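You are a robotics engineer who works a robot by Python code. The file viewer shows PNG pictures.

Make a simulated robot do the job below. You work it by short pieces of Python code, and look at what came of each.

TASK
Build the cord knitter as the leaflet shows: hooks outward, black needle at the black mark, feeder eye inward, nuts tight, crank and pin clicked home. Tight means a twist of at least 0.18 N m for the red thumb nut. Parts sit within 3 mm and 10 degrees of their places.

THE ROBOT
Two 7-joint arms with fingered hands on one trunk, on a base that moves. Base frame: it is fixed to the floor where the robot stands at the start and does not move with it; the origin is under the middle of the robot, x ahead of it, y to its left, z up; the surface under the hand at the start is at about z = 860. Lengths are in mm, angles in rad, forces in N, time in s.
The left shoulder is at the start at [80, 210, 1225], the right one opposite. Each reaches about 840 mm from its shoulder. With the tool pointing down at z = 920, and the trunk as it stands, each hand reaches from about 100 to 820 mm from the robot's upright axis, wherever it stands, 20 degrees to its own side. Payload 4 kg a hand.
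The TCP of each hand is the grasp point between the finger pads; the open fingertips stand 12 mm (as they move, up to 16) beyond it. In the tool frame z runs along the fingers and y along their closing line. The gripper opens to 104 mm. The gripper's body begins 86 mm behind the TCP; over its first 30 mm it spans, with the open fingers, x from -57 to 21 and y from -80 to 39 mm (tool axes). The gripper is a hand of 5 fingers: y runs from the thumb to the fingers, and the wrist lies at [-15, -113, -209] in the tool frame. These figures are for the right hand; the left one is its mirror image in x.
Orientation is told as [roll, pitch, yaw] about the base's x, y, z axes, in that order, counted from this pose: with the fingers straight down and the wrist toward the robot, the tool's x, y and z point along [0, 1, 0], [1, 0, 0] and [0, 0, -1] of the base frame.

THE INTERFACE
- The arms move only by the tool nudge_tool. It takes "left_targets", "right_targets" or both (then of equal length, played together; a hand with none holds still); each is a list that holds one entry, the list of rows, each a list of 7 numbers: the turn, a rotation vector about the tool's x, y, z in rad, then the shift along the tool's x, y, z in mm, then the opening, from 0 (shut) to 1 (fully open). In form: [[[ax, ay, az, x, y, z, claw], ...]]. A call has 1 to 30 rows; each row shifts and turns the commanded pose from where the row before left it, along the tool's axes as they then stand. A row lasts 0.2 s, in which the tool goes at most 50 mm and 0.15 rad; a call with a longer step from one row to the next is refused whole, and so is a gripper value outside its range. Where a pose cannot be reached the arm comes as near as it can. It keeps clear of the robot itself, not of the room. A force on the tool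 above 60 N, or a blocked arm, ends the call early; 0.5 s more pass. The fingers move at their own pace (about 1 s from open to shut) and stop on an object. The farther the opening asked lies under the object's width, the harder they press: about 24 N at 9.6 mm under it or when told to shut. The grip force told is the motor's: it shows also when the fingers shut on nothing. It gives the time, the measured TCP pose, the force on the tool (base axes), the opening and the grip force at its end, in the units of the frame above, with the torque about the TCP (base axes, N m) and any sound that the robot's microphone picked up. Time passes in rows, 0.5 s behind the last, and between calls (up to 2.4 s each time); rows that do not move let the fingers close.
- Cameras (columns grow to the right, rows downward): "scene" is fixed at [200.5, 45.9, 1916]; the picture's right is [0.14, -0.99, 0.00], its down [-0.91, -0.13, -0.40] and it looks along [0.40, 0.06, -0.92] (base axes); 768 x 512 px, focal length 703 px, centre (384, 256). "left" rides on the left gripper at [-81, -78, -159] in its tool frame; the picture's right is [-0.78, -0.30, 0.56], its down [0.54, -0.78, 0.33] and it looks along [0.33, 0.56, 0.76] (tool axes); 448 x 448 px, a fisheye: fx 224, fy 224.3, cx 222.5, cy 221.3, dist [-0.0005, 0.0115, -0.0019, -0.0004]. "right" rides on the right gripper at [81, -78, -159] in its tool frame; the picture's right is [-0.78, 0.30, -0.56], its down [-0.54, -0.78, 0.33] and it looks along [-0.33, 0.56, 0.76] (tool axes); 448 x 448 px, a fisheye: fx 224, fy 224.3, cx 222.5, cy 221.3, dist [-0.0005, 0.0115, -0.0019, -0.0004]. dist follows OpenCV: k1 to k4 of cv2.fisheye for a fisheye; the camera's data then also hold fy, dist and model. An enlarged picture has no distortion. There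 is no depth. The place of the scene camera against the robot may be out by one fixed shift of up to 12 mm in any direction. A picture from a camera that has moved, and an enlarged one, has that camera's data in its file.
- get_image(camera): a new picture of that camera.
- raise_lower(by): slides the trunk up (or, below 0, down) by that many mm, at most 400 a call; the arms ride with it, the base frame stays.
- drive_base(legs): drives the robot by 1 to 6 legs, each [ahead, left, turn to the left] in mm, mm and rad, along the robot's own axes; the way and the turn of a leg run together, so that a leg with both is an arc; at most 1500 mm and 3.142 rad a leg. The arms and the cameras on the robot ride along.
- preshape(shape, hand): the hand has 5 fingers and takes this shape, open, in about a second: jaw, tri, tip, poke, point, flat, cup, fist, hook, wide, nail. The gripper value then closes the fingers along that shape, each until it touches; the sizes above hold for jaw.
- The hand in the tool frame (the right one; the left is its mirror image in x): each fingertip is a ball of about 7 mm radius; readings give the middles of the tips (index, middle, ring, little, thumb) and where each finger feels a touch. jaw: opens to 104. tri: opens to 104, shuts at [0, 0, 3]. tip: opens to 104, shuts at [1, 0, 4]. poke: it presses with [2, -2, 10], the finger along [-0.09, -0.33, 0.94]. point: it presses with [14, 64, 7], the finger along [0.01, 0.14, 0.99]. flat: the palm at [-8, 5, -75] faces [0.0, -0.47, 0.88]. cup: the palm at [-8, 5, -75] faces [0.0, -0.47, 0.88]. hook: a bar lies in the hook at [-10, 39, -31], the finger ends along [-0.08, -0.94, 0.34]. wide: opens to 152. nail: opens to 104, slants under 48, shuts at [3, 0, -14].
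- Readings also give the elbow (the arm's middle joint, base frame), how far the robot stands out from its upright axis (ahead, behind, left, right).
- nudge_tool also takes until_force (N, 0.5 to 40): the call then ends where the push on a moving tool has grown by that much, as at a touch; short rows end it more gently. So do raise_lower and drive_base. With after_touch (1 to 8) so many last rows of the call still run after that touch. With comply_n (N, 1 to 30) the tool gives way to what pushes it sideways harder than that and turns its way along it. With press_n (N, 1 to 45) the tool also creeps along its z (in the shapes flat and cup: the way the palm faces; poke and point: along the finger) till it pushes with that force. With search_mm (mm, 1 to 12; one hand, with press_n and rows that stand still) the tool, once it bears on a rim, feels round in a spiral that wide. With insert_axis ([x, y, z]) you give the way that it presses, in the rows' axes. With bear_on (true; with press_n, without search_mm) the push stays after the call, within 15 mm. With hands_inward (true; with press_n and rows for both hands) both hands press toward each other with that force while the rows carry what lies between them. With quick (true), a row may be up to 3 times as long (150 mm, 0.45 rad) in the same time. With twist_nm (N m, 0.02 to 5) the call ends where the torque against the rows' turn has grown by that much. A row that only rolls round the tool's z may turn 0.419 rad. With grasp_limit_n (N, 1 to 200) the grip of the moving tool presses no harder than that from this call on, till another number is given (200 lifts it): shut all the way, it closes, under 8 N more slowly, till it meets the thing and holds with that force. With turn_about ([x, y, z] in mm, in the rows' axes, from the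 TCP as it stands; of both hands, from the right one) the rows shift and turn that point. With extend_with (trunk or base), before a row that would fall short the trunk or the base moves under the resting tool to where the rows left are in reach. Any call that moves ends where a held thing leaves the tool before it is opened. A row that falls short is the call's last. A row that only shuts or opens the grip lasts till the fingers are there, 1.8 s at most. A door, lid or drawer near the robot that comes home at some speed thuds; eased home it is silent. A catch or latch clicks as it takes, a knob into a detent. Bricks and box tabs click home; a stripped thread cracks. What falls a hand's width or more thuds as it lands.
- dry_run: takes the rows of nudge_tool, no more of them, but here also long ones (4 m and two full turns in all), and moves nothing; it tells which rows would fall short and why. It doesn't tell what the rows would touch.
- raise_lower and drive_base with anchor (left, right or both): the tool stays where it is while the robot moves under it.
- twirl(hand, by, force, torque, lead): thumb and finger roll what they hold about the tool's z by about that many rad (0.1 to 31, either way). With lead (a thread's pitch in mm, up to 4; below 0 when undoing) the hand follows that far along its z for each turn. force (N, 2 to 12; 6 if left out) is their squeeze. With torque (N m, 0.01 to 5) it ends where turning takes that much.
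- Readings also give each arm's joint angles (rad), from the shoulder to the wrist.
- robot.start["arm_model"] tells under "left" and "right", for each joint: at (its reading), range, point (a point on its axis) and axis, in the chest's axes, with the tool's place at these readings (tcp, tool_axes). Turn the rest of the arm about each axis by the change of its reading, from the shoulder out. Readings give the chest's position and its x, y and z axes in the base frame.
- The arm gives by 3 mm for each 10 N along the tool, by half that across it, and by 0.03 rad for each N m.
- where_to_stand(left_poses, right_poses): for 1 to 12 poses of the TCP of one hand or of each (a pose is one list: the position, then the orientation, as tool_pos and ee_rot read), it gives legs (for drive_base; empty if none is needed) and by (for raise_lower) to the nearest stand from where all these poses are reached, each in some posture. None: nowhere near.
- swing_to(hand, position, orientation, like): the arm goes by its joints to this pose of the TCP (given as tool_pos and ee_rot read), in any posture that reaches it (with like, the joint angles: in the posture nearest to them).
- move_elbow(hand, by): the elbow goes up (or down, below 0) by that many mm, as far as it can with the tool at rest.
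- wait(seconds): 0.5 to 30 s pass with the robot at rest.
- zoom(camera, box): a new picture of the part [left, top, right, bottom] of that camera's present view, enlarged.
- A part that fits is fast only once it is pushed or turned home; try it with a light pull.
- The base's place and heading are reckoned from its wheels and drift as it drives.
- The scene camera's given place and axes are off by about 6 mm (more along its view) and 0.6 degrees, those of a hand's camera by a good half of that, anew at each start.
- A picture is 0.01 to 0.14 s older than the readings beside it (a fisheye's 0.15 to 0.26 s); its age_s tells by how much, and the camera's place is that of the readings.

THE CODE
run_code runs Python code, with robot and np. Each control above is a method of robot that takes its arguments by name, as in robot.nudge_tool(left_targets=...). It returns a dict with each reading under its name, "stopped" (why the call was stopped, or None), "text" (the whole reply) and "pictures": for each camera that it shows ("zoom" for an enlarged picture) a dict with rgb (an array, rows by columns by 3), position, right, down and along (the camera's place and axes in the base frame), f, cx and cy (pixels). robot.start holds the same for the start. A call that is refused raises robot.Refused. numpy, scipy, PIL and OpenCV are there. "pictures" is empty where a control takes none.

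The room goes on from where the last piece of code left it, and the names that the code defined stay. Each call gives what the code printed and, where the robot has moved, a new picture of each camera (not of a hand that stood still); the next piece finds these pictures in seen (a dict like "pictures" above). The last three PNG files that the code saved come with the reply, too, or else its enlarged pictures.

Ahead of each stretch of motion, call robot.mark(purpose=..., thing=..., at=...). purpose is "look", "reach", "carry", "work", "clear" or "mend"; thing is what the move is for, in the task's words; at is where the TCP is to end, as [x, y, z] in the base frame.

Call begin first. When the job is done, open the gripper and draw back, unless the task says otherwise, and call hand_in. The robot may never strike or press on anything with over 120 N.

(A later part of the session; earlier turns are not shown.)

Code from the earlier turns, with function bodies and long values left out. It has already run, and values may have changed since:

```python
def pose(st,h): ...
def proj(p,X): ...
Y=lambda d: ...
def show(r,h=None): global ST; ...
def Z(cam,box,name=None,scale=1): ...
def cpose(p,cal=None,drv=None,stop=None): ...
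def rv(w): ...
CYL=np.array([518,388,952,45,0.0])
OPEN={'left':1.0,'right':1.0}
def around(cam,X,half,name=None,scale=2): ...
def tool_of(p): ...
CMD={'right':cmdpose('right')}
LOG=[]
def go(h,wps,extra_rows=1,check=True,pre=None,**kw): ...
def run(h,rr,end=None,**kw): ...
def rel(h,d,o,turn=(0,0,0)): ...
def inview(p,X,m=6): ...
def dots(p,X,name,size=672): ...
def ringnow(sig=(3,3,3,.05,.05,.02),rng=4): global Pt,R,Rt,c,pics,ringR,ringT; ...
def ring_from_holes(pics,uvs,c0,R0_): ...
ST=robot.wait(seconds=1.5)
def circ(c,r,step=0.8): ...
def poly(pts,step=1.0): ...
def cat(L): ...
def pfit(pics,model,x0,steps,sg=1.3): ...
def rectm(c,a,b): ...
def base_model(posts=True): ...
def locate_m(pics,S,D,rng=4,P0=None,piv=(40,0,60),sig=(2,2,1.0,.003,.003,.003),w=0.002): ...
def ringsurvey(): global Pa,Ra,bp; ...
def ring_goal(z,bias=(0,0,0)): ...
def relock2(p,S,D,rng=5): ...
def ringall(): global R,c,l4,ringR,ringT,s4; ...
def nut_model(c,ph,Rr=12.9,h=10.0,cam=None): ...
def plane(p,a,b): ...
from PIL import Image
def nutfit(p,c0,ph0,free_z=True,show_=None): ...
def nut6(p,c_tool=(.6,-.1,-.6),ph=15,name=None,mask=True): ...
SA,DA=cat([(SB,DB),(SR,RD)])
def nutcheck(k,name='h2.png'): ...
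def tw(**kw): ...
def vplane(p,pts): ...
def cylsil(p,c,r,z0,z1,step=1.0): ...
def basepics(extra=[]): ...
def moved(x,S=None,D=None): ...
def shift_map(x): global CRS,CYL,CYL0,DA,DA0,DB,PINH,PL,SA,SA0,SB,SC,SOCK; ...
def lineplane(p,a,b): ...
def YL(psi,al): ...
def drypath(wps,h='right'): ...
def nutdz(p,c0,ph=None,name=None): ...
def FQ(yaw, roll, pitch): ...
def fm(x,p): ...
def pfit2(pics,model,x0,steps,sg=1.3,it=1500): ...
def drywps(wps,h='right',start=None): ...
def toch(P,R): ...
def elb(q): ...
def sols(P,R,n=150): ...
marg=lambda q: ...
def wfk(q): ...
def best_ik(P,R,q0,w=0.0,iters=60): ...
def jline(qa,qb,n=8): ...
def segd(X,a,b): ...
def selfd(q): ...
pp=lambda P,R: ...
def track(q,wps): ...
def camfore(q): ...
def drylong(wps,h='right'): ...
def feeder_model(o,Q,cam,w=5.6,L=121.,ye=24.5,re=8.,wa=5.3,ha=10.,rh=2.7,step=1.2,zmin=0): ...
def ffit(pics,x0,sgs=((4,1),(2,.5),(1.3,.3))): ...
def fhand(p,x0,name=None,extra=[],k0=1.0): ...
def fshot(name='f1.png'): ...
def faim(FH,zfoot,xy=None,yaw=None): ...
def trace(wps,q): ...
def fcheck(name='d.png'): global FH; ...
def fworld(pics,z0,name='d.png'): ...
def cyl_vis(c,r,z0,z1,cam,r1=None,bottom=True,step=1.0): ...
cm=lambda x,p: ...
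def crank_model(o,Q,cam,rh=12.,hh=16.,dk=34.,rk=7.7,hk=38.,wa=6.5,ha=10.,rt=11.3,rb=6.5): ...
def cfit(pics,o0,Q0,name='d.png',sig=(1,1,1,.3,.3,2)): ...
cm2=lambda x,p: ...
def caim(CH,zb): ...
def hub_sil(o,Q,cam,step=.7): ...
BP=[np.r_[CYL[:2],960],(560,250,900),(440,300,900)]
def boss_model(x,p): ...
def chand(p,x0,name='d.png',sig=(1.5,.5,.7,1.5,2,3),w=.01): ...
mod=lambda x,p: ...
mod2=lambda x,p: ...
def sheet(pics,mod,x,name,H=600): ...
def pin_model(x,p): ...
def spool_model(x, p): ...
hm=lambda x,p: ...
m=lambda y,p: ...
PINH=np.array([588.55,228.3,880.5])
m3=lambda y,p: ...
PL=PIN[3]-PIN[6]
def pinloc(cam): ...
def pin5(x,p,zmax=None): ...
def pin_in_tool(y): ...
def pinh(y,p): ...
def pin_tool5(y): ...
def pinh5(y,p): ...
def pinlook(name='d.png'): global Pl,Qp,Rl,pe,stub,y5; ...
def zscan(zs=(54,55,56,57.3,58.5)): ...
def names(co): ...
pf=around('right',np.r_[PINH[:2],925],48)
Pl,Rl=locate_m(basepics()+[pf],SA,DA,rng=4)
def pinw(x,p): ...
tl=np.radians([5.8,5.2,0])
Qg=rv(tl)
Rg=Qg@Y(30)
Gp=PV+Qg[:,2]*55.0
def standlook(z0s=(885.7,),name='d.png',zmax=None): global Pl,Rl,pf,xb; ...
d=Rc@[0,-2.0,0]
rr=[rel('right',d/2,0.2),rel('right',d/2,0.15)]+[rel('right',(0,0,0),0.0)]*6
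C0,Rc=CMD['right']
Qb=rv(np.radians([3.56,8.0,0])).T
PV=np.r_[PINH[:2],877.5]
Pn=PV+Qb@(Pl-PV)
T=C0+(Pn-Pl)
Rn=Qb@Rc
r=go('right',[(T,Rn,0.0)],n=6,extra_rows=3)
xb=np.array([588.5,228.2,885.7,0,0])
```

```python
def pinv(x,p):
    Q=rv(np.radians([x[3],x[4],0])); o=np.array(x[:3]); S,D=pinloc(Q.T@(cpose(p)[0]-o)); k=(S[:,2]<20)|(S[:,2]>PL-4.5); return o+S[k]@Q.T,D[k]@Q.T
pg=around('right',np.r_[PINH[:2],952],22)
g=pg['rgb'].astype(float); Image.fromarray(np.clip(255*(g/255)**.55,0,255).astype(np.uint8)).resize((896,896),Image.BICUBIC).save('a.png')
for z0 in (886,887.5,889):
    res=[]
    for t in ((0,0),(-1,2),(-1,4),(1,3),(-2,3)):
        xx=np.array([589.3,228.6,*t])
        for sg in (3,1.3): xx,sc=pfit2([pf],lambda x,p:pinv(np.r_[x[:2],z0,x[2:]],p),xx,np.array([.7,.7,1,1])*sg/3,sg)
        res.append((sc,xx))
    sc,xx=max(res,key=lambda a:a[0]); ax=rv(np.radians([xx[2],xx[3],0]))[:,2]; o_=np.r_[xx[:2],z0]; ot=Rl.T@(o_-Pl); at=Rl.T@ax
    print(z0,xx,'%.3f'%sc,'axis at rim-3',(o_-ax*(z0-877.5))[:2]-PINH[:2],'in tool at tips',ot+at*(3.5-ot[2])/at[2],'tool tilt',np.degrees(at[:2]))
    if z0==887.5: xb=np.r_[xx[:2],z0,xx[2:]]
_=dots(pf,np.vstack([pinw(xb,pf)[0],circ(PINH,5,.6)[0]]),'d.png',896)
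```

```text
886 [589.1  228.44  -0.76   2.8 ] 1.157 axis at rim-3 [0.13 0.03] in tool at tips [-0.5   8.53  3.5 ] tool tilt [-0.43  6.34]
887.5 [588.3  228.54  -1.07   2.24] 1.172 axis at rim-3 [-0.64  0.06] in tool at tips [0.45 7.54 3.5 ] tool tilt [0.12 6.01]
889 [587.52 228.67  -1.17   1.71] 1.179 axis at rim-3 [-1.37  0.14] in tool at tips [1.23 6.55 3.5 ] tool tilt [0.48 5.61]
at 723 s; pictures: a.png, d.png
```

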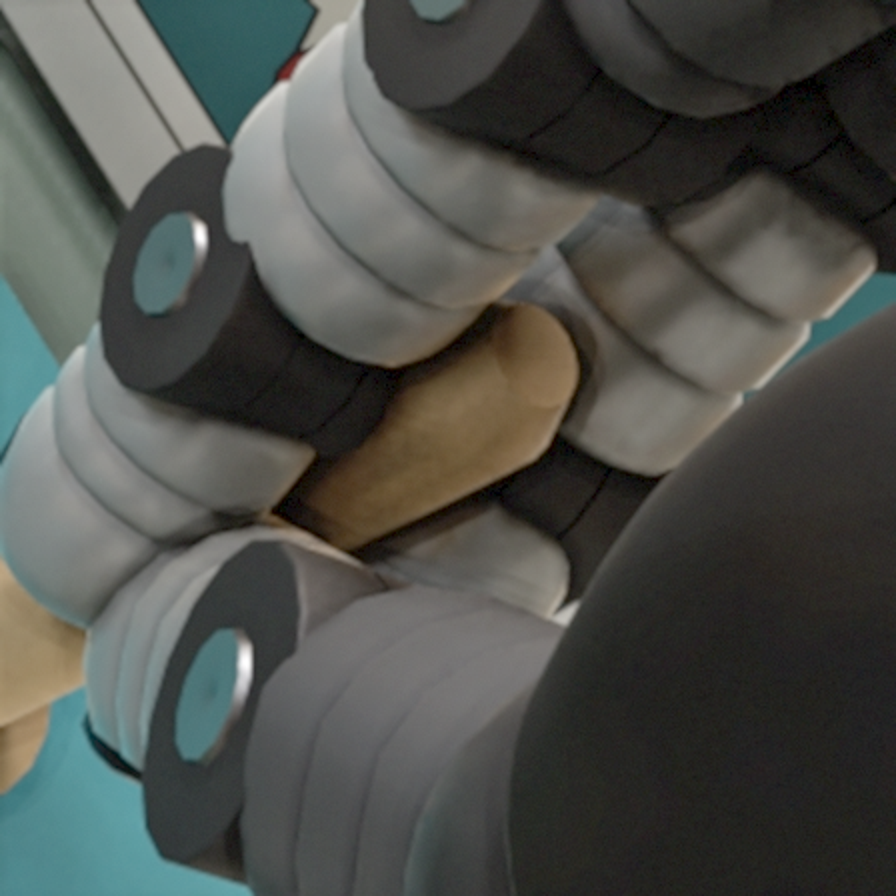

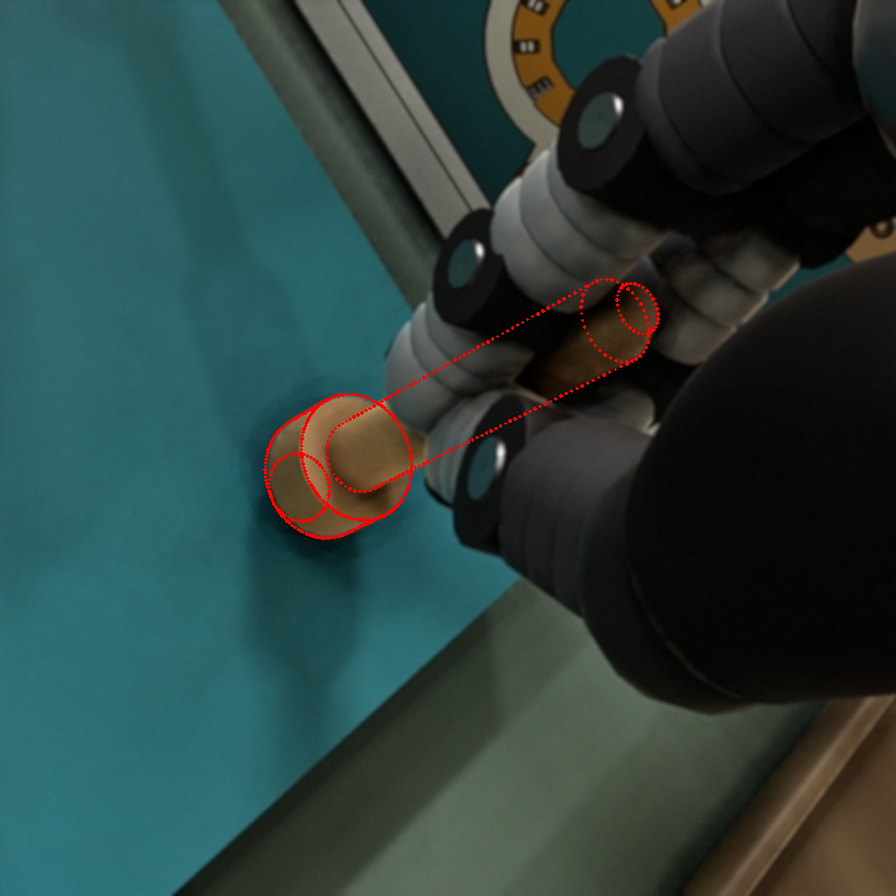

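```python
C0,Rc=CMD['right']
robot.mark(purpose='work',thing='pin',at=[float(C0[0]-2.4),float(C0[1]-.5),928.0])
rr=[rel('right',(-.8,-.17,0),0.0)]*3+[rel('right',(0,0,-0.8),0.0)]*14
r=run('right',rr,until_force=16); print(r['right_fingertips'])
def standlook(z0s,name='d.png',starts=((0,0),(-1,2),(1,-2),(2,2),(-2,-2))):
    global pf,Pl,Rl,xb
    pf=around('right',np.r_[PINH[:2],922],58)
    Pl,Rl=locate_m(basepics()+[pf],SA,DA,rng=4); bb=None
    for z0 in z0s:
        res=[]
        for t in starts:
            xx=np.array([*PINH[:2],*t])
            for sg in (4,2.5,1.3): xx,sc=pfit2([pf],lambda x,p:pinv(np.r_[x[:2],z0,x[2:]],p),xx,np.array([.7,.7,1,1])*sg/3,sg)
            res.append((sc,xx))
        sc,xx=max(res,key=lambda a:a[0])
        ax=rv(np.radians([xx[2],xx[3],0]))[:,2]; o_=np.r_[xx[:2],z0]; ot=Rl.T@(o_-Pl); at=Rl.T@ax; e=(o_-ax*(z0-877.5))[:2]-PINH[:2]
        print(z0,xx,'%.3f'%sc,'axis at rim-3',e,'in tool at tips',ot+at*(3.5-ot[2])/at[2],'tool tilt',np.degrees(at[:2]))
        if bb is None or np.linalg.norm(e)<bb: bb=np.linalg.norm(e); xb=np.r_[xx[:2],z0,xx[2:]]
    _=dots(pf,np.vstack([pinw(xb,pf)[0],circ(PINH,5,.6)[0]]),name,896)
standlook((880.5,883,885.5))
```

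```text
t 726.6 stopped None
right pos [580.2 226.  930.6] rpy [ 0.46 -3.95 30.19] F [0.2, -1.6, 10.5] M [-0.04, -0.07, -0.02] w 0.0 g 14.9 elb [478.0, -146.2, 1191.9]
 rows 17 cmd [581.3  225.7  924.75] meas-cmd [-1.1   0.3   5.85] [ 0.13 -0.38 -0.05] tips [7.8, 1.3, 2.4] [-0.4, 0.0, 0.2]
  > right_touch: [[3.7, 11.8, -12.9], [-6.9, 6.6, -2.2], -, -, [-0.5, 3.1, 1.5]]
[[7.8, 1.3, 2.4], [-9.6, -1.7, 1.1], [-24.7, -4.3, -64.7], [-37.0, -5.4, -70.1], [-0.4, 0.0, 0.2]]
located 0.68 tool [578.81 221.05 924.24] -cmd [-2.49 -4.65 -0.51] [-0.04  0.28 -0.05]
880.5 [584.42 224.39  -0.2   -0.11] 1.109 axis at rim-3 [-4.12 -3.92] in tool at tips [0.19 6.34 3.5 ] tool tilt [0.87 3.3 ]
883 [582.75 225.12   3.26   0.13] 0.994 axis at rim-3 [-5.81 -2.87] in tool at tips [-0.42  4.24  3.5 ] tool tilt [-2.25  1.77]
885.5 [579.58 225.62   3.48   6.09] 0.984 axis at rim-3 [-9.82 -2.19] in tool at tips [-0.25  4.96  3.5 ] tool tilt [-5.43  6.78]
at 727 s; pictures: scene, right, d.png
```

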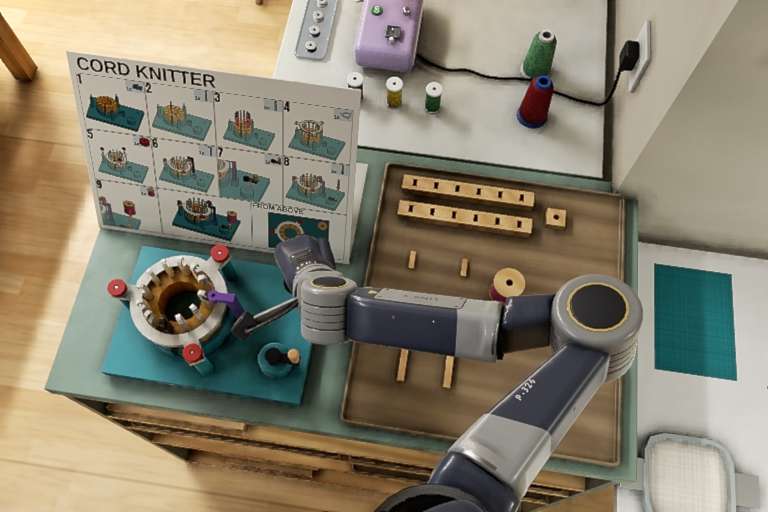

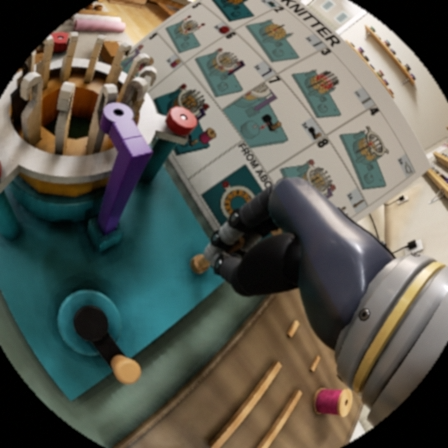

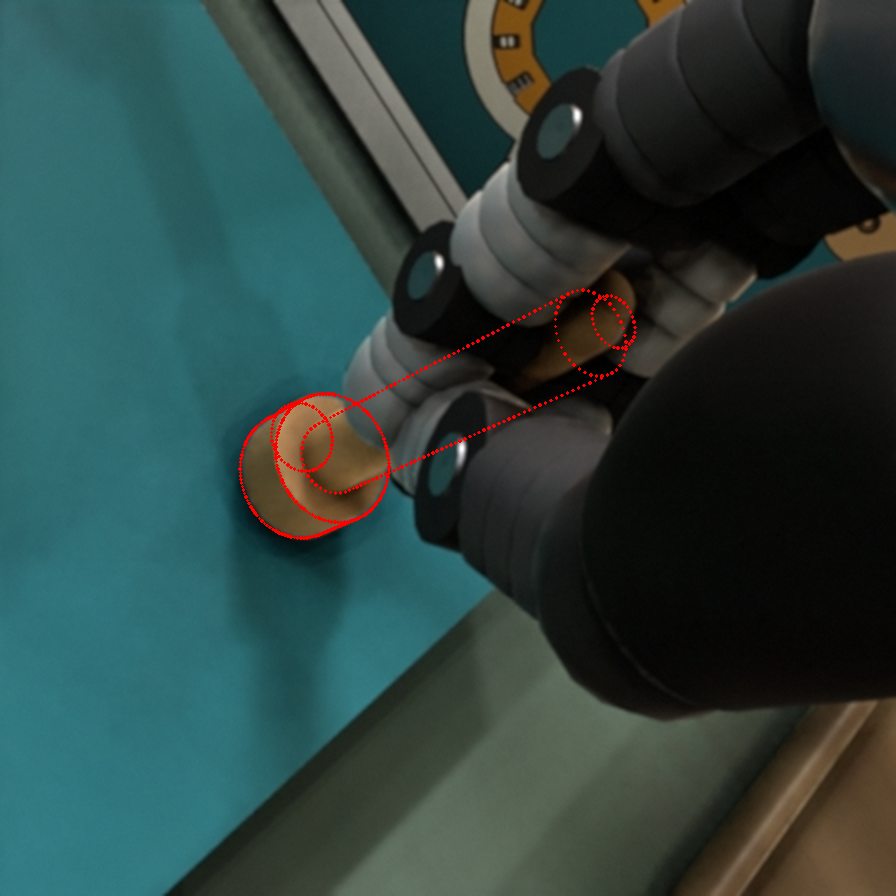

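```python
def standlook(z0s,name='d.png',starts=((0,0),(-1,2),(1,-2),(2,2),(-2,-2),(-2,4))):
    global pf,Pl,Rl,xb
    pf=around('right',np.r_[PINH[:2],922],58)
    Pl,Rl=locate_m(basepics()+[pf],SA,DA,rng=3,P0=pose(ST,'right')[0],sig=(2,2,2,.005,.005,.005)); bb=None
    for z0 in z0s:
        res=[]
        for t in starts:
            xx=np.array([*PINH[:2],*t])
            for sg in (4,2.5,1.3): xx,sc=pfit2([pf],lambda x,p:pinv(np.r_[x[:2],z0,x[2:]],p),xx,np.array([.7,.7,1,1])*sg/3,sg)
            res.append((sc,xx))
        sc,xx=max(res,key=lambda a:a[0])
        ax=rv(np.radians([xx[2],xx[3],0]))[:,2]; o_=np.r_[xx[:2],z0]; ot=Rl.T@(o_-Pl); at=Rl.T@ax; e=(o_-ax*(z0-877.5))[:2]-PINH[:2]
        print(z0,xx,'%.3f'%sc,'axis at rim-3',e,'in tool at tips',ot+at*(3.5-ot[2])/at[2],'tool tilt',np.degrees(at[:2]))
        if bb is None or np.linalg.norm(e)<bb: bb=np.linalg.norm(e); xb=np.r_[xx[:2],z0,xx[2:]]
    _=dots(pf,np.vstack([pinw(xb,pf)[0],circ(PINH,5,.6)[0]]),name,896)
standlook((880.5,882.5,884.5,886))
```

```text
located 1.01 tool [582.31 224.04 931.13] -cmd [ 1.01 -1.66  6.38] [-0.15  0.16  0.3 ]
880.5 [592.04 226.66  -0.38   0.76] 1.054 axis at rim-3 [ 3.45 -1.66] in tool at tips [-2.76 10.23  3.5 ] tool tilt [0.43 4.19]
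882.5 [590.91 226.88  -0.4    0.16] 1.067 axis at rim-3 [ 2.35 -1.45] in tool at tips [-1.75  8.94  3.5 ] tool tilt [0.75 3.69]
884.5 [589.74 227.12   0.08  -0.13] 1.068 axis at rim-3 [ 1.21 -1.17] in tool at tips [-1.16  7.66  3.5 ] tool tilt [0.48 3.19]
886 [588.92 227.27  -0.05  -0.56] 1.065 axis at rim-3 [ 0.46 -1.04] in tool at tips [-0.37  6.8   3.5 ] tool tilt [0.82 2.89]
at 727 s; pictures: d.png
```

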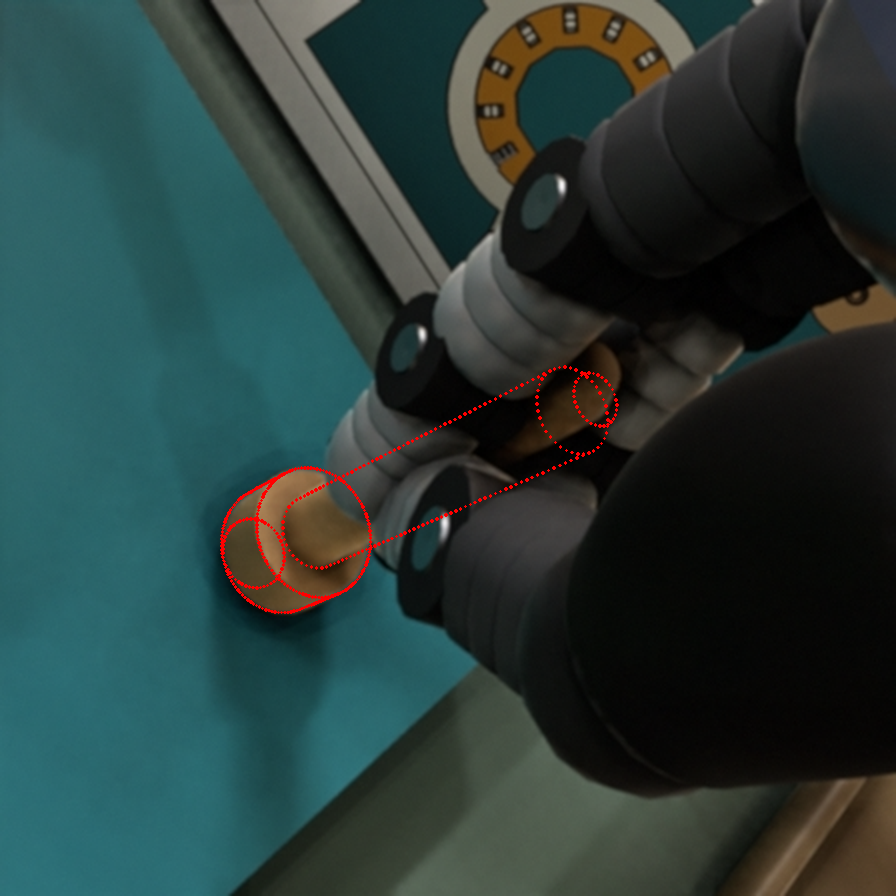

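```python
C0,Rc=CMD['right']
robot.mark(purpose='mend',thing='pin',at=list(map(float,C0)))
rr=[rel('right',(0,0,0),o_) for o_ in (0.04,0.07,0.1,0.1,0.1,0.1)]
r=run('right',rr,end=(C0,Rc)); print(r['right_fingertips'])
standlook((884.5,886,887.5),starts=((0,0),(-1,2),(-2,4),(-3,6)))
```

```text
t 729.6 stopped None
right pos [580.4 225.6 930.3] rpy [ 0.4  -3.84 30.14] F [-5.5, -4.7, 1.0] M [0.01, -0.02, -0.1] w 12.3 g 0.0 elb [479.6, -148.7, 1192.8]
 rows 6 cmd [581.3  225.7  924.75] meas-cmd [-0.9  -0.1   5.55] [ 0.03 -0.31 -0.11] tips [8.9, 14.1, 4.2] [0.0, -13.9, 2.8]
  > right_mean force: [-3.72, -3.65, -0.56]
  > right_touch: [[4.7, 15.2, 11.1], [-3.7, 18.5, 3.0], -, -, -]
[[8.9, 14.1, 4.2], [-8.1, 11.1, 2.7], [-24.5, -6.0, -55.4], [-36.3, -7.8, -62.9], [0.0, -13.9, 2.8]]
located 0.89 tool [581.31 224.69 929.27] -cmd [ 0.01 -1.01  4.52] [0.14 0.3  0.49]
884.5 [589.58 229.48  -5.69   3.49] 1.080 axis at rim-3 [0.61 0.48] in tool at tips [ 2.14 13.74  3.5 ] tool tilt [3.9  9.24]
886 [588.81 229.62  -5.67   2.8 ] 1.058 axis at rim-3 [-0.16  0.48] in tool at tips [ 2.81 12.55  3.5 ] tool tilt [4.24 8.63]
887.5 [588.03 229.75  -5.63   2.15] 1.031 axis at rim-3 [-0.9   0.47] in tool at tips [ 3.44 11.4   3.5 ] tool tilt [4.53 8.06]
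at 730 s; pictures: scene, right, d.png
```

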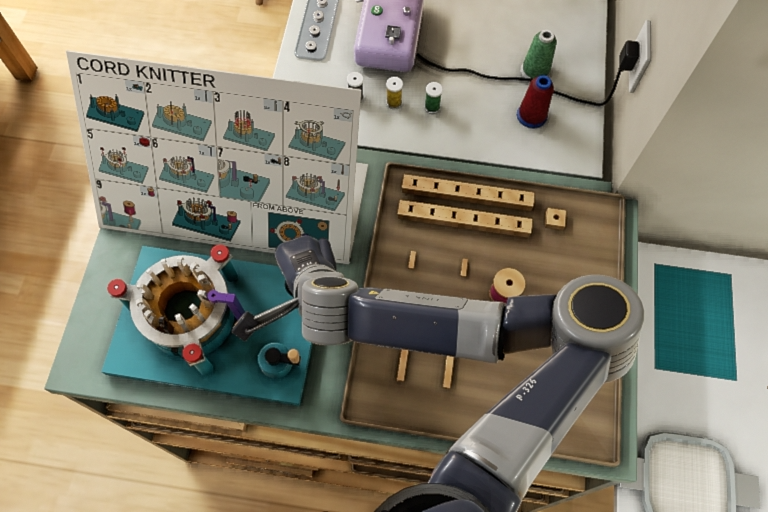

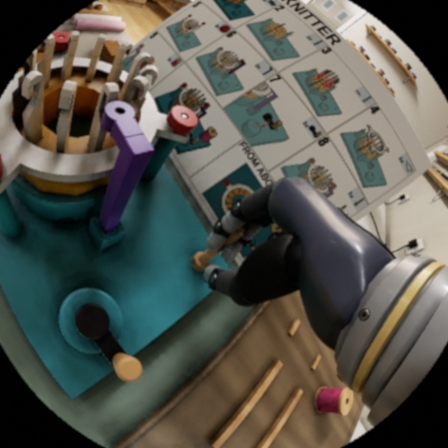

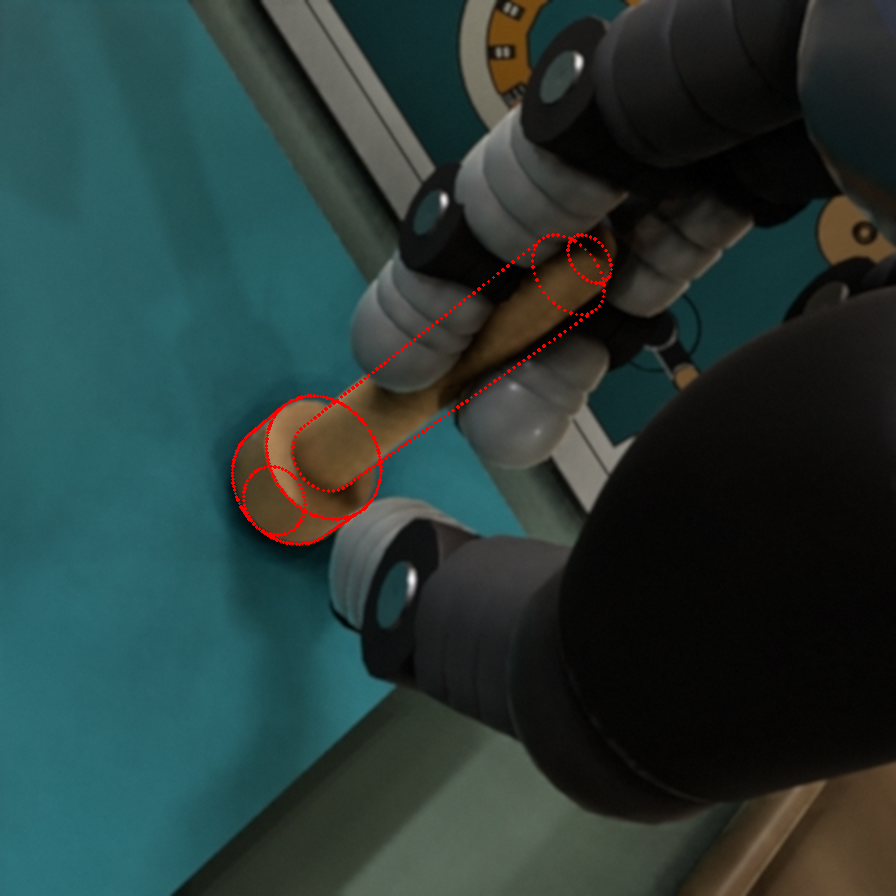

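```python
print(robot.dry_run(right_targets=[[[0,0,0,0,0,0,0.1]]])['text'])
print(r['text'].split('right_tool_pos')[1])
print([ (l[0],l[2][0],l[3][0]) for l in LOG[-5:]])
```

```text
every row is in reach
right fingertips at the last pose, as now bent (base frame): [[589.0, 241.0, 921.0], [596.0, 224.0, 922.0], [585.0, 198.0, 980.0], [590.0, 188.0, 986.0], [570.0, 219.0, 921.0]]
: [580.4, 225.6, 930.3]
right_ee_rot: [0.007, -0.067, 0.526]
right_contact_force: [-5.5, -4.7, 1.0]
right_mean force: [-3.72, -3.65, -0.56]
right_moment: [0.01, -0.02, -0.1]
right_gripper_width: 12.3
right_grasp_force: 0.0
right_shape: tri
right_fingertips: [[8.9, 14.1, 4.2], [-8.1, 11.1, 2.7], [-24.5, -6.0, -55.4], [-36.3, -7.8, -62.9], [0.0, -13.9, 2.8]]
right_touch: [[4.7, 15.2, 11.1], [-3.7, 18.5, 3.0], -, -, -]
right_joint angles: [0.995, 1.45, -1.854, 1.934, 0.667, -1.023, 1.255]
right_elbow: [479.6, -148.7, 1192.8]
right joints allow a turn about the tool's z of: [2.094, -0.524]
trunk travel left (down, up): [-598.0, 242.0]
robot x, y, heading: [46.9, 143.4, 0.522]
stands out: [608.0, 270.0, 428.0, 537.0]
chest position: [48.1, 144.9, 1224.3]
chest axes: [[0.8643, 0.503, -0.0015], [-0.503, 0.8643, 0.0004], [0.0015, 0.0004, 1.0]]
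[(718.0, array([592.97, 222.87, 935.57]), array([593.7, 222.2, 937.1])), (721.0, array([591.24, 221.87, 935.63]), array([593.1, 220.9, 935.2])), (722.9, array([583.07, 225.5 , 935.91]), array([582.7, 225.7, 935.8])), (726.6, array([581.3 , 225.7 , 924.75]), array([580.2, 226. , 930.6])), (729.6, array([581.3 , 225.7 , 924.75]), array([580.4, 225.6, 930.3]))]
at 730 s; pictures: scene
```

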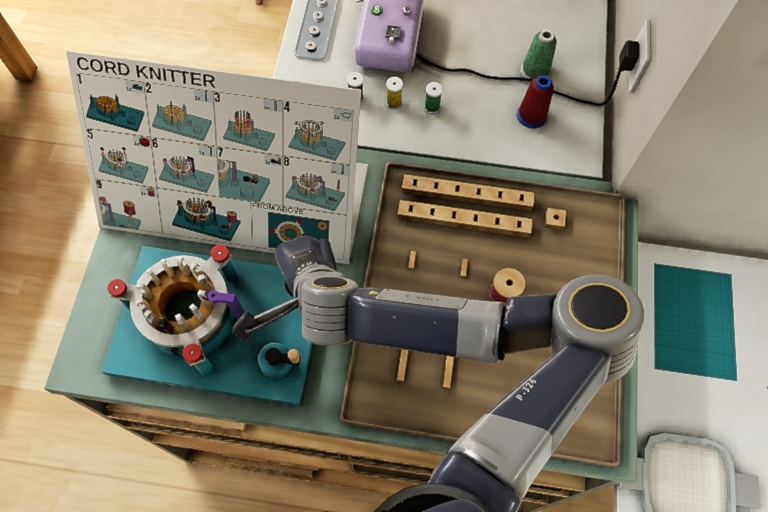

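```python
C0,Rc=CMD['right']
robot.mark(purpose='mend',thing='pin',at=list(map(float,C0+[0,0,-7])))
rr=[rel('right',(0,0,-1.4),o_) for o_ in (0.135,0.17,0.21,0.28,0.38)]+[rel('right',(0,0,0),0.42)]*3
r=run('right',rr,end=(C0+[0,0,-7],Rc)); print(r['right_fingertips'],r['chest position'])
standlook((884.5,886,887.5),starts=((0,0),(-1,2),(-2,4),(-5,4),(-4,7)))
```

```text
t 731.6 stopped None
right pos [581.8 226.5 917.7] rpy [ 0.4  -3.84 30.14] F [-0.4, 0.9, -0.8] M [-0.02, -0.02, 0.02] w 42.5 g 0.1 elb [477.3, -148.7, 1180.9]
 rows 8 cmd [581.3  225.7  917.75] meas-cmd [ 0.5   0.8  -0.05] [ 0.03 -0.31 -0.11] tips [8.9, 28.1, 3.5] [-1.3, -28.8, 2.9]
  > right_mean force: [-0.32, -0.11, 0.0]
[[8.9, 28.1, 3.5], [-8.9, 29.9, 4.0], [-24.5, -6.0, -55.4], [-36.3, -7.8, -62.9], [-1.3, -28.8, 2.9]] [48.6, 146.8, 1223.9]
located 0.94 tool [582.38 223.55 918.68] -cmd [ 1.08 -2.15  0.93] [-0.01  0.32  0.26]
884.5 [588.56 225.62  -1.49   1.81] 1.000 axis at rim-3 [-0.22 -2.86] in tool at tips [-1.19  7.44  3.5 ] tool tilt [1.05 5.59]
886 [588.77 225.37  -3.82  -2.55] 0.947 axis at rim-3 [ 0.59 -3.49] in tool at tips [0.66 6.11 3.5 ] tool tilt [5.26 3.01]
887.5 [587.23 225.88  -1.7    0.17] 0.986 axis at rim-3 [-1.35 -2.72] in tool at tips [0.18 5.66 3.5 ] tool tilt [2.06 4.28]
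at 732 s; pictures: scene, right, d.png
```

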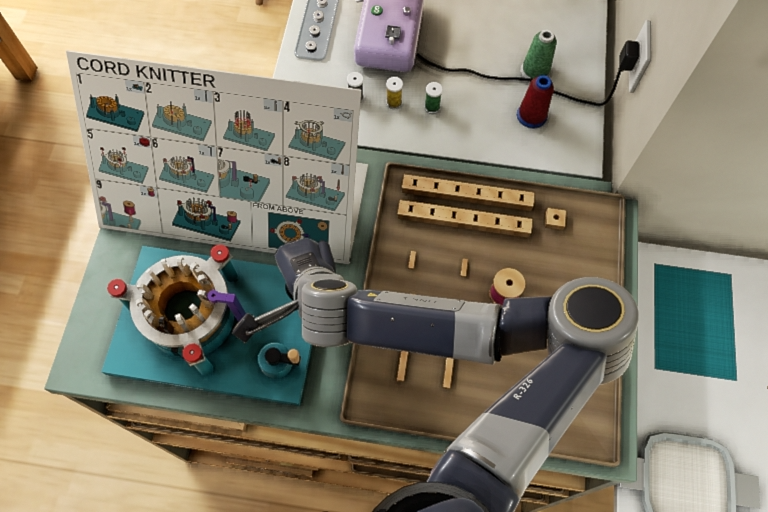

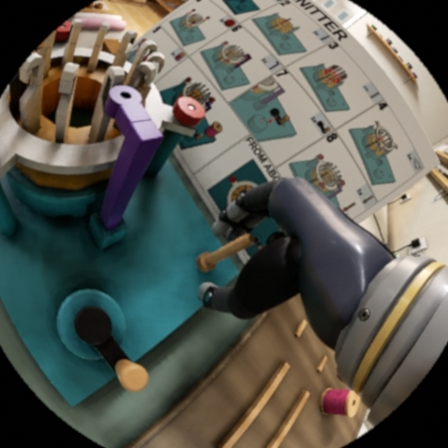

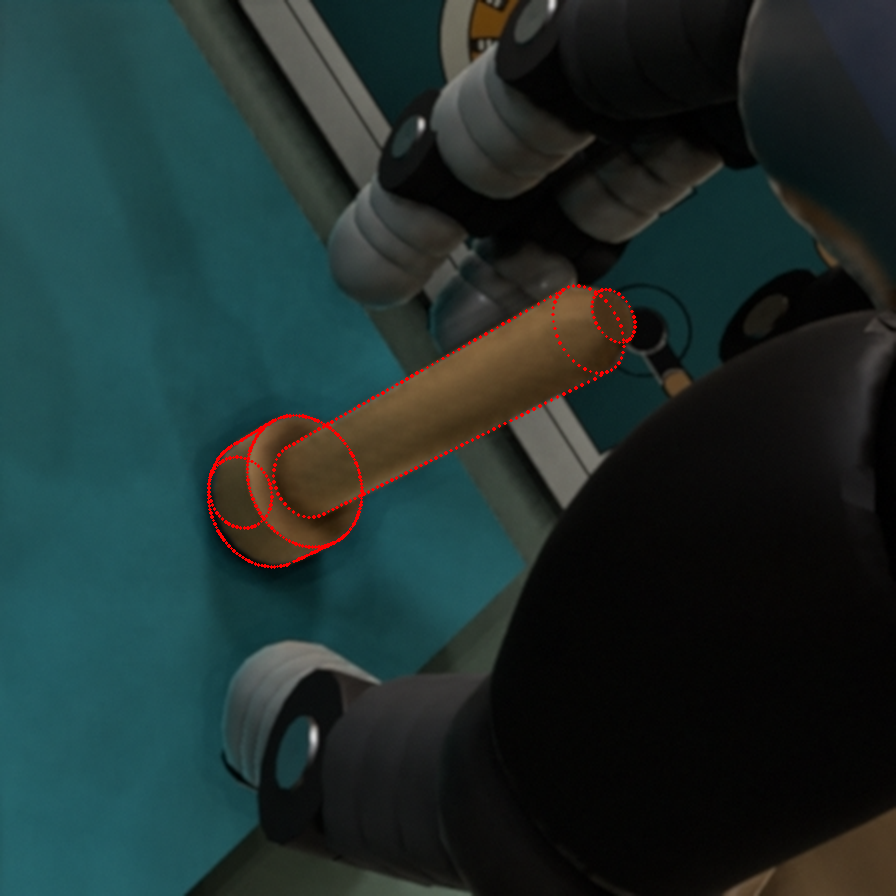

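```python
print(BP, SA.shape)
sB=around('scene',np.r_[CYL[:2]-[0,35],930],85)
_=dots(sB,SA,'a.png',1536)
a=Z('scene',[112,205,146,240],'b.png',1.5)
```

```text
[array([519.26, 386.2 , 960.  ]), (560, 250, 900), (440, 300, 900)] (1059, 3)
at 732 s; pictures: b.png
```

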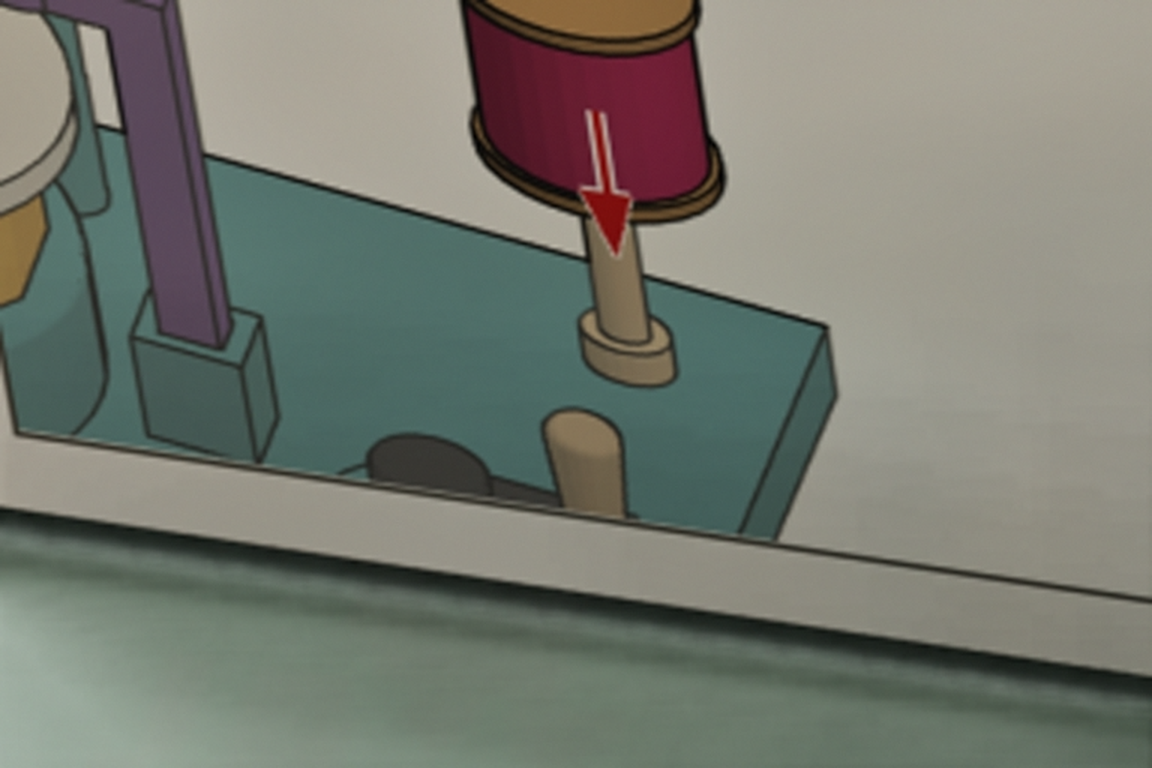

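```python
sB=around('scene',np.r_[CYL[:2]-[0,35],930],85)
xm,sc=pfit2([sB],lambda x,p:moved(x),[0,0,0],[.7,.7,.3],2.5); xm,sc=pfit2([sB],lambda x,p:moved(x),xm,[.3,.3,.1],1.3); print(xm,sc)
im=dots(sB,moved(xm)[0],None,1536); Image.fromarray(im).save('e.png')
```

```text
[ 0.06 -0.05  0.02] 1.3004556492143167
at 732 s; pictures: none, as the robot has not moved
```

```python
PINL=PL   # pin length above the collar's underside
fd=np.array([-0.09,-0.33,0.94]); fd/=np.linalg.norm(fd)
ax_=np.cross(fd,[0,0,1.]); Qf=rv(ax_/np.linalg.norm(ax_)*np.arccos(fd[2]))
Rk=Y(25)@Qf; print(Rk@fd)
BALL=np.array([2,-2,3.])
T=np.array([589.5,229.,957.5+7+20])-Rk@BALL; print(T)
C0,Rc=CMD['right']
wps=[(C0+[2,1,30],Rc,.42),(C0+[5,2,55],Rc,.42),(T,Rk,.42)]
drywps(wps+[(T-[0,0,35],Rk,.42)])
robot.mark(purpose='mend',thing='pin',at=list(map(float,T)))
r=go('right',wps,vmax=22,extra_rows=0)
r=robot.preshape(shape='poke',hand='right'); OPEN['right']=1.0; show(r,'right'); print(r['right_fingertips'])
standlook((884.5,886,887.5),starts=((0,0),(-1,2),(-2,4)))
```

```text
[ 0.  0. -1.]
[591.31 227.32 987.8 ]
6 every row is in reach
t 733.3 stopped None
right pos [592.2 227.7 986.7] rpy [  5.44 -19.19  24.12] F [-0.2, -0.2, 0.2] M [-0.01, -0.03, -0.03] w 42.5 g 0.1 elb [456.3, -175.4, 1170.8]
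 rows 7 cmd [591.31 227.32 987.8 ] meas-cmd [ 0.89  0.38 -1.1 ] [-0.05  0.05  0.04] tips [8.9, 28.1, 3.5] [-1.0, -30.7, 3.5]
t 734.9 stopped None
right pos [592.1 227.5 986.4] rpy [  5.33 -19.19  24.18] F [-0.3, -0.5, 0.1] M [-0.02, -0.03, 0.01] w 0.0 g 0.0 elb [456.8, -174.0, 1173.5]
[[1.5, 5.6, 4.8], [-9.2, -3.4, -44.9], [-24.7, -7.6, -52.0], [-38.4, -8.8, -56.5], [10.2, 0.6, -39.6]]
located 0.98 tool [592.59 227.66 987.36] -cmd [ 1.28  0.34 -0.44] [-0.2  -0.39  0.19]
884.5 [588.96 228.43  -1.5    0.77] 1.319 axis at rim-3 [ 0.31 -0.05] in tool at tips [ 3.72 -1.86  3.5 ] tool tilt [ 5.81 20.4 ]
886 [588.09 228.48  -1.5    0.41] 1.322 axis at rim-3 [-0.52 -0.04] in tool at tips [ 4.36 -3.31  3.5 ] tool tilt [ 5.98 20.08]
887.5 [587.38 228.52  -1.52  -0.14] 1.321 axis at rim-3 [-1.15 -0.04] in tool at tips [ 5.05 -4.86  3.5 ] tool tilt [ 6.23 19.62]
at 735 s; pictures: scene, right, d.png
```

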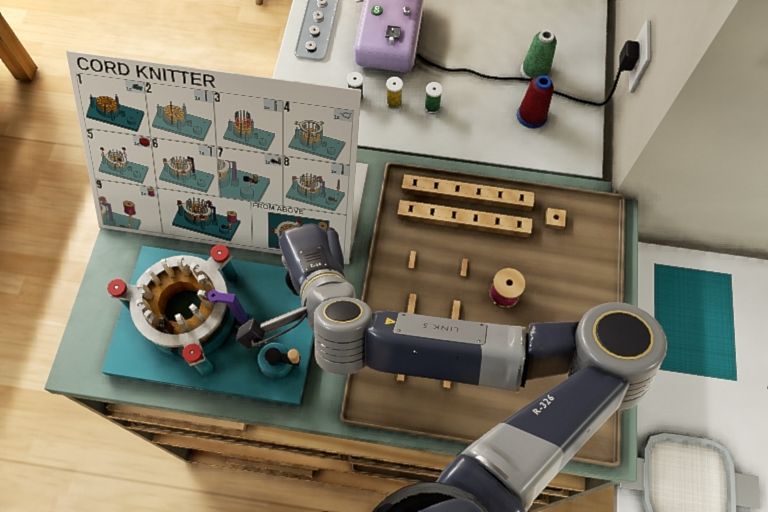

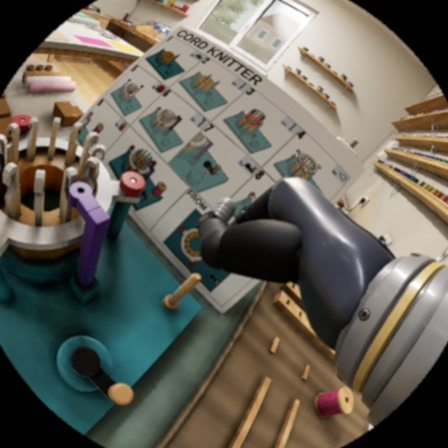

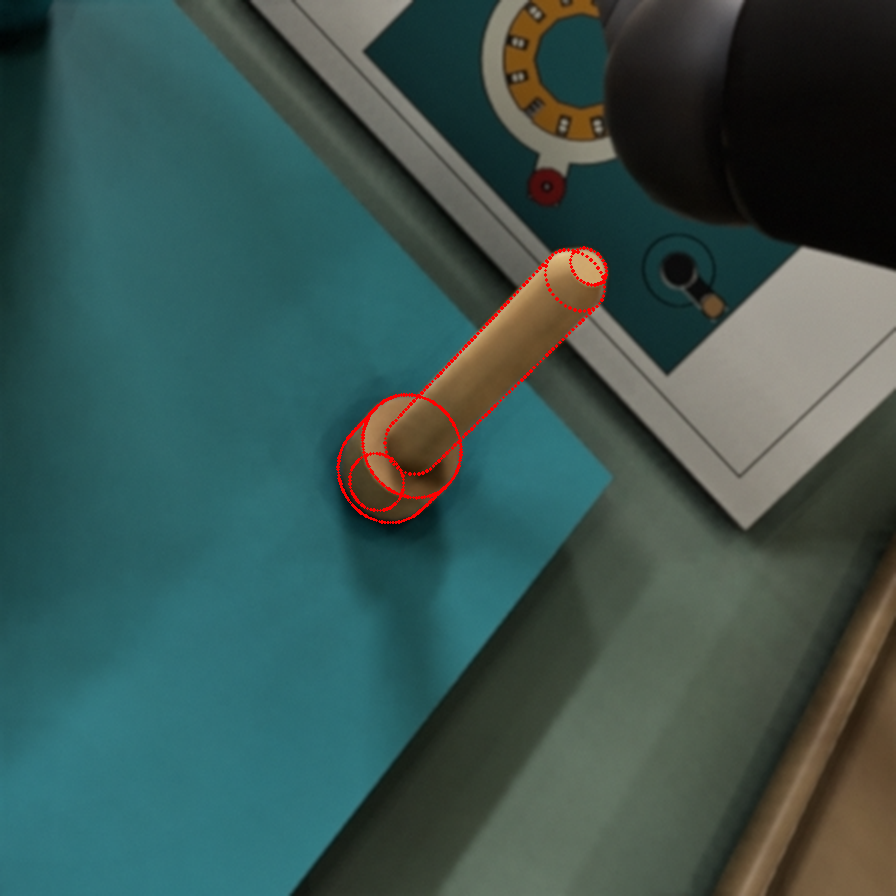

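```python
r=robot.wait(seconds=0.6); show(r,'right'); print(r['right_fingertips'],r['right_gripper_width'])
for o_ in (1.0,0.0): print(robot.dry_run(right_targets=[[[0,0,0,0,0,0,o_]]])['text'])
P_,R_=CMD['right']
ph=around('right',P_+R_@[2,3,0],40)
Pt,Rt=tool_of(ph); tp=np.array(r['right_fingertips'])
_=dots(ph,np.vstack([Pt+Rt@t_ for t_ in [tp[0],tp[4],[2,-2,10],[2,-2,3]]]),'d.png',896)
print([proj(ph,Pt+Rt@t_)*2 for t_ in [tp[0],tp[4],np.array([2,-2,10]),np.array([2,-2,3])]])
```

```text
t 735.5 stopped None
right pos [592.2 227.6 986.4] rpy [  5.33 -19.19  24.18] F [-0.4, -0.7, 0.0] M [0.0, -0.01, 0.03] w 0.0 g 0.1 elb [459.1, -177.1, 1174.2]
[[2.1, 0.6, 3.0], [-9.4, -4.0, -47.3], [-24.6, -7.3, -55.5], [-37.9, -8.9, -62.2], [5.8, -2.8, -40.6]] 0.0
every row is in reach
right fingertips at the last pose, as now bent (base frame): [[592.0, 230.0, 985.0], [579.0, 207.0, 1030.0], [582.0, 190.0, 1035.0], [585.0, 176.0, 1040.0], [575.0, 222.0, 1026.0]]
every row is in reach
right fingertips at the last pose, as now bent (base frame): [[592.0, 230.0, 985.0], [579.0, 207.0, 1030.0], [582.0, 190.0, 1035.0], [585.0, 176.0, 1040.0], [575.0, 222.0, 1026.0]]
[array([408.91, 451.28]), array([710.57, 337.38]), array([353.73, 496.28]), array([399.72, 480.21])]
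at 735 s; pictures: scene, d.png
```

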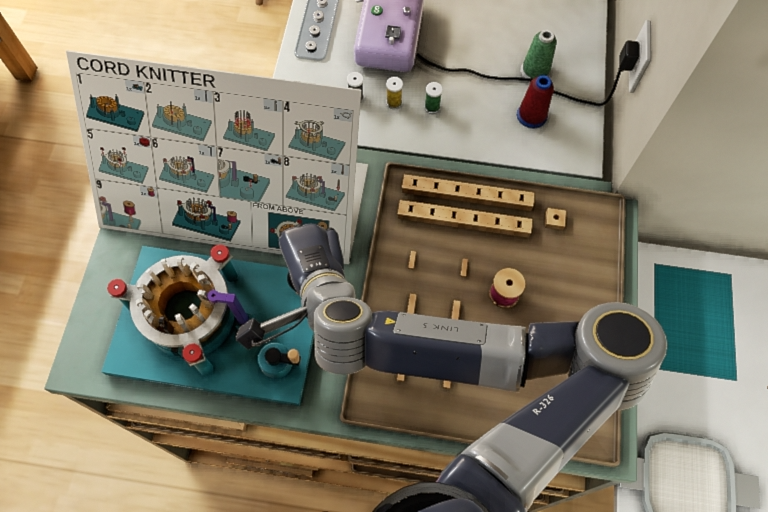

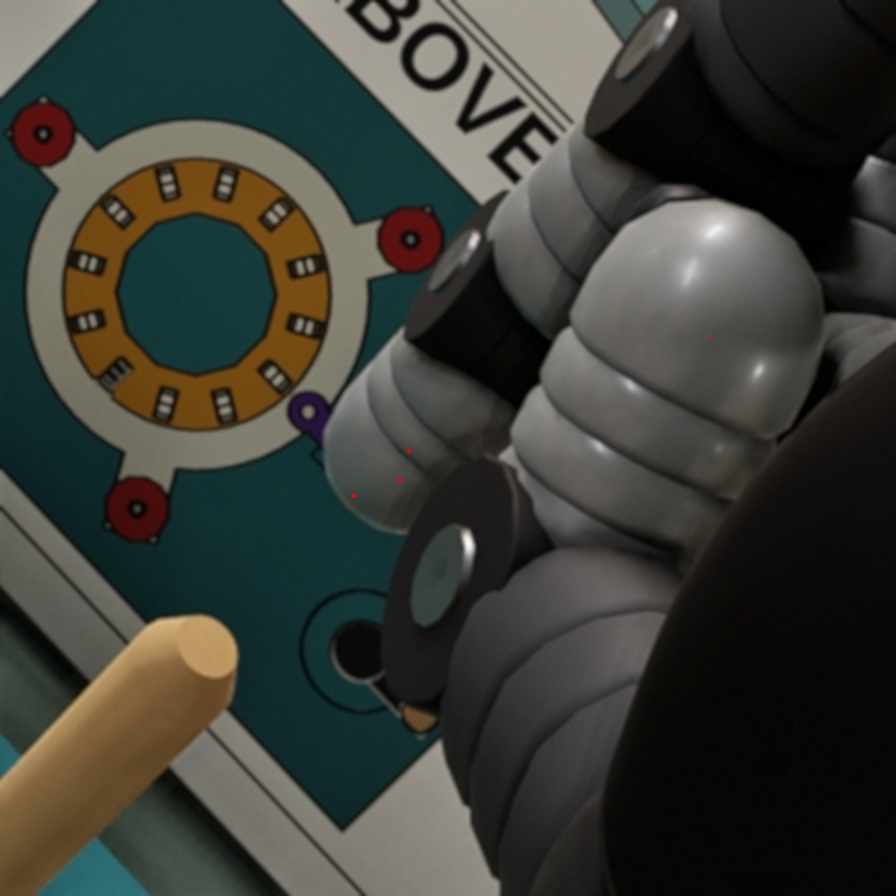

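```python
BALL=np.array([2.3,0.35,3.2])
C0,Rc=CMD['right']
top=np.array([589.5,230.3,956.5])
T=top+[0,0,10]-Rl@BALL-0.7*(Pl-C0); print(T)
robot.mark(purpose='reach',thing='pin',at=list(map(float,T)))
r=go('right',[(T,Rc,1.0)],n=5,extra_rows=3); print(r['right_fingertips'][0])
def toplook(z0s=(884,885.5)):
    standlook(z0s,starts=((0,0),(-1.5,.7)))
    ax=rv(np.radians([xb[3],xb[4],0]))[:,2]; top=xb[:3]+ax*PINL; bw=Pl+Rl@np.array(ST['right_fingertips'][0])
    print('top',top,'ball',bw,'ball-top',bw-top,' nominal ball-top',Pl+Rl@BALL-top)
toplook()
```

```text
[588.46 227.16 969.5 ]
t 737.1 stopped None
right pos [589.4 227.4 968.8] rpy [  5.33 -19.08  24.18] F [-0.1, 0.4, -0.2] M [0.01, -0.01, -0.03] w 0.0 g 0.0 elb [451.9, -172.4, 1157.4]
 rows 8 cmd [588.46 227.16 969.5 ] meas-cmd [ 0.94  0.24 -0.7 ] [-0.2   0.11  0.06] tips [2.1, 0.6, 3.0] [5.8, -2.8, -40.6]
  > right_mean force: [-0.05, 0.04, -0.27]
[2.1, 0.6, 3.0]
located 1.03 tool [589.43 226.89 970.24] -cmd [ 0.98 -0.28  0.74] [-0.28 -0.45  0.14]
884 [589.41 228.33  -1.64   0.74] 1.260 axis at rim-3 [ 0.78 -0.16] in tool at tips [2.77 1.55 3.5 ] tool tilt [ 5.85 20.44]
885.5 [588.53 228.37  -1.65   0.22] 1.265 axis at rim-3 [-0.05 -0.16] in tool at tips [ 3.45 -0.02  3.5 ] tool tilt [ 6.09 20.  ]
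top [588.8  230.43 956.92] ball [589.83 229.65 967.8 ] ball-top [ 1.03 -0.78 10.88]  nominal ball-top [ 0.78 -0.65 10.62]
at 737 s; pictures: scene, right, d.png
```

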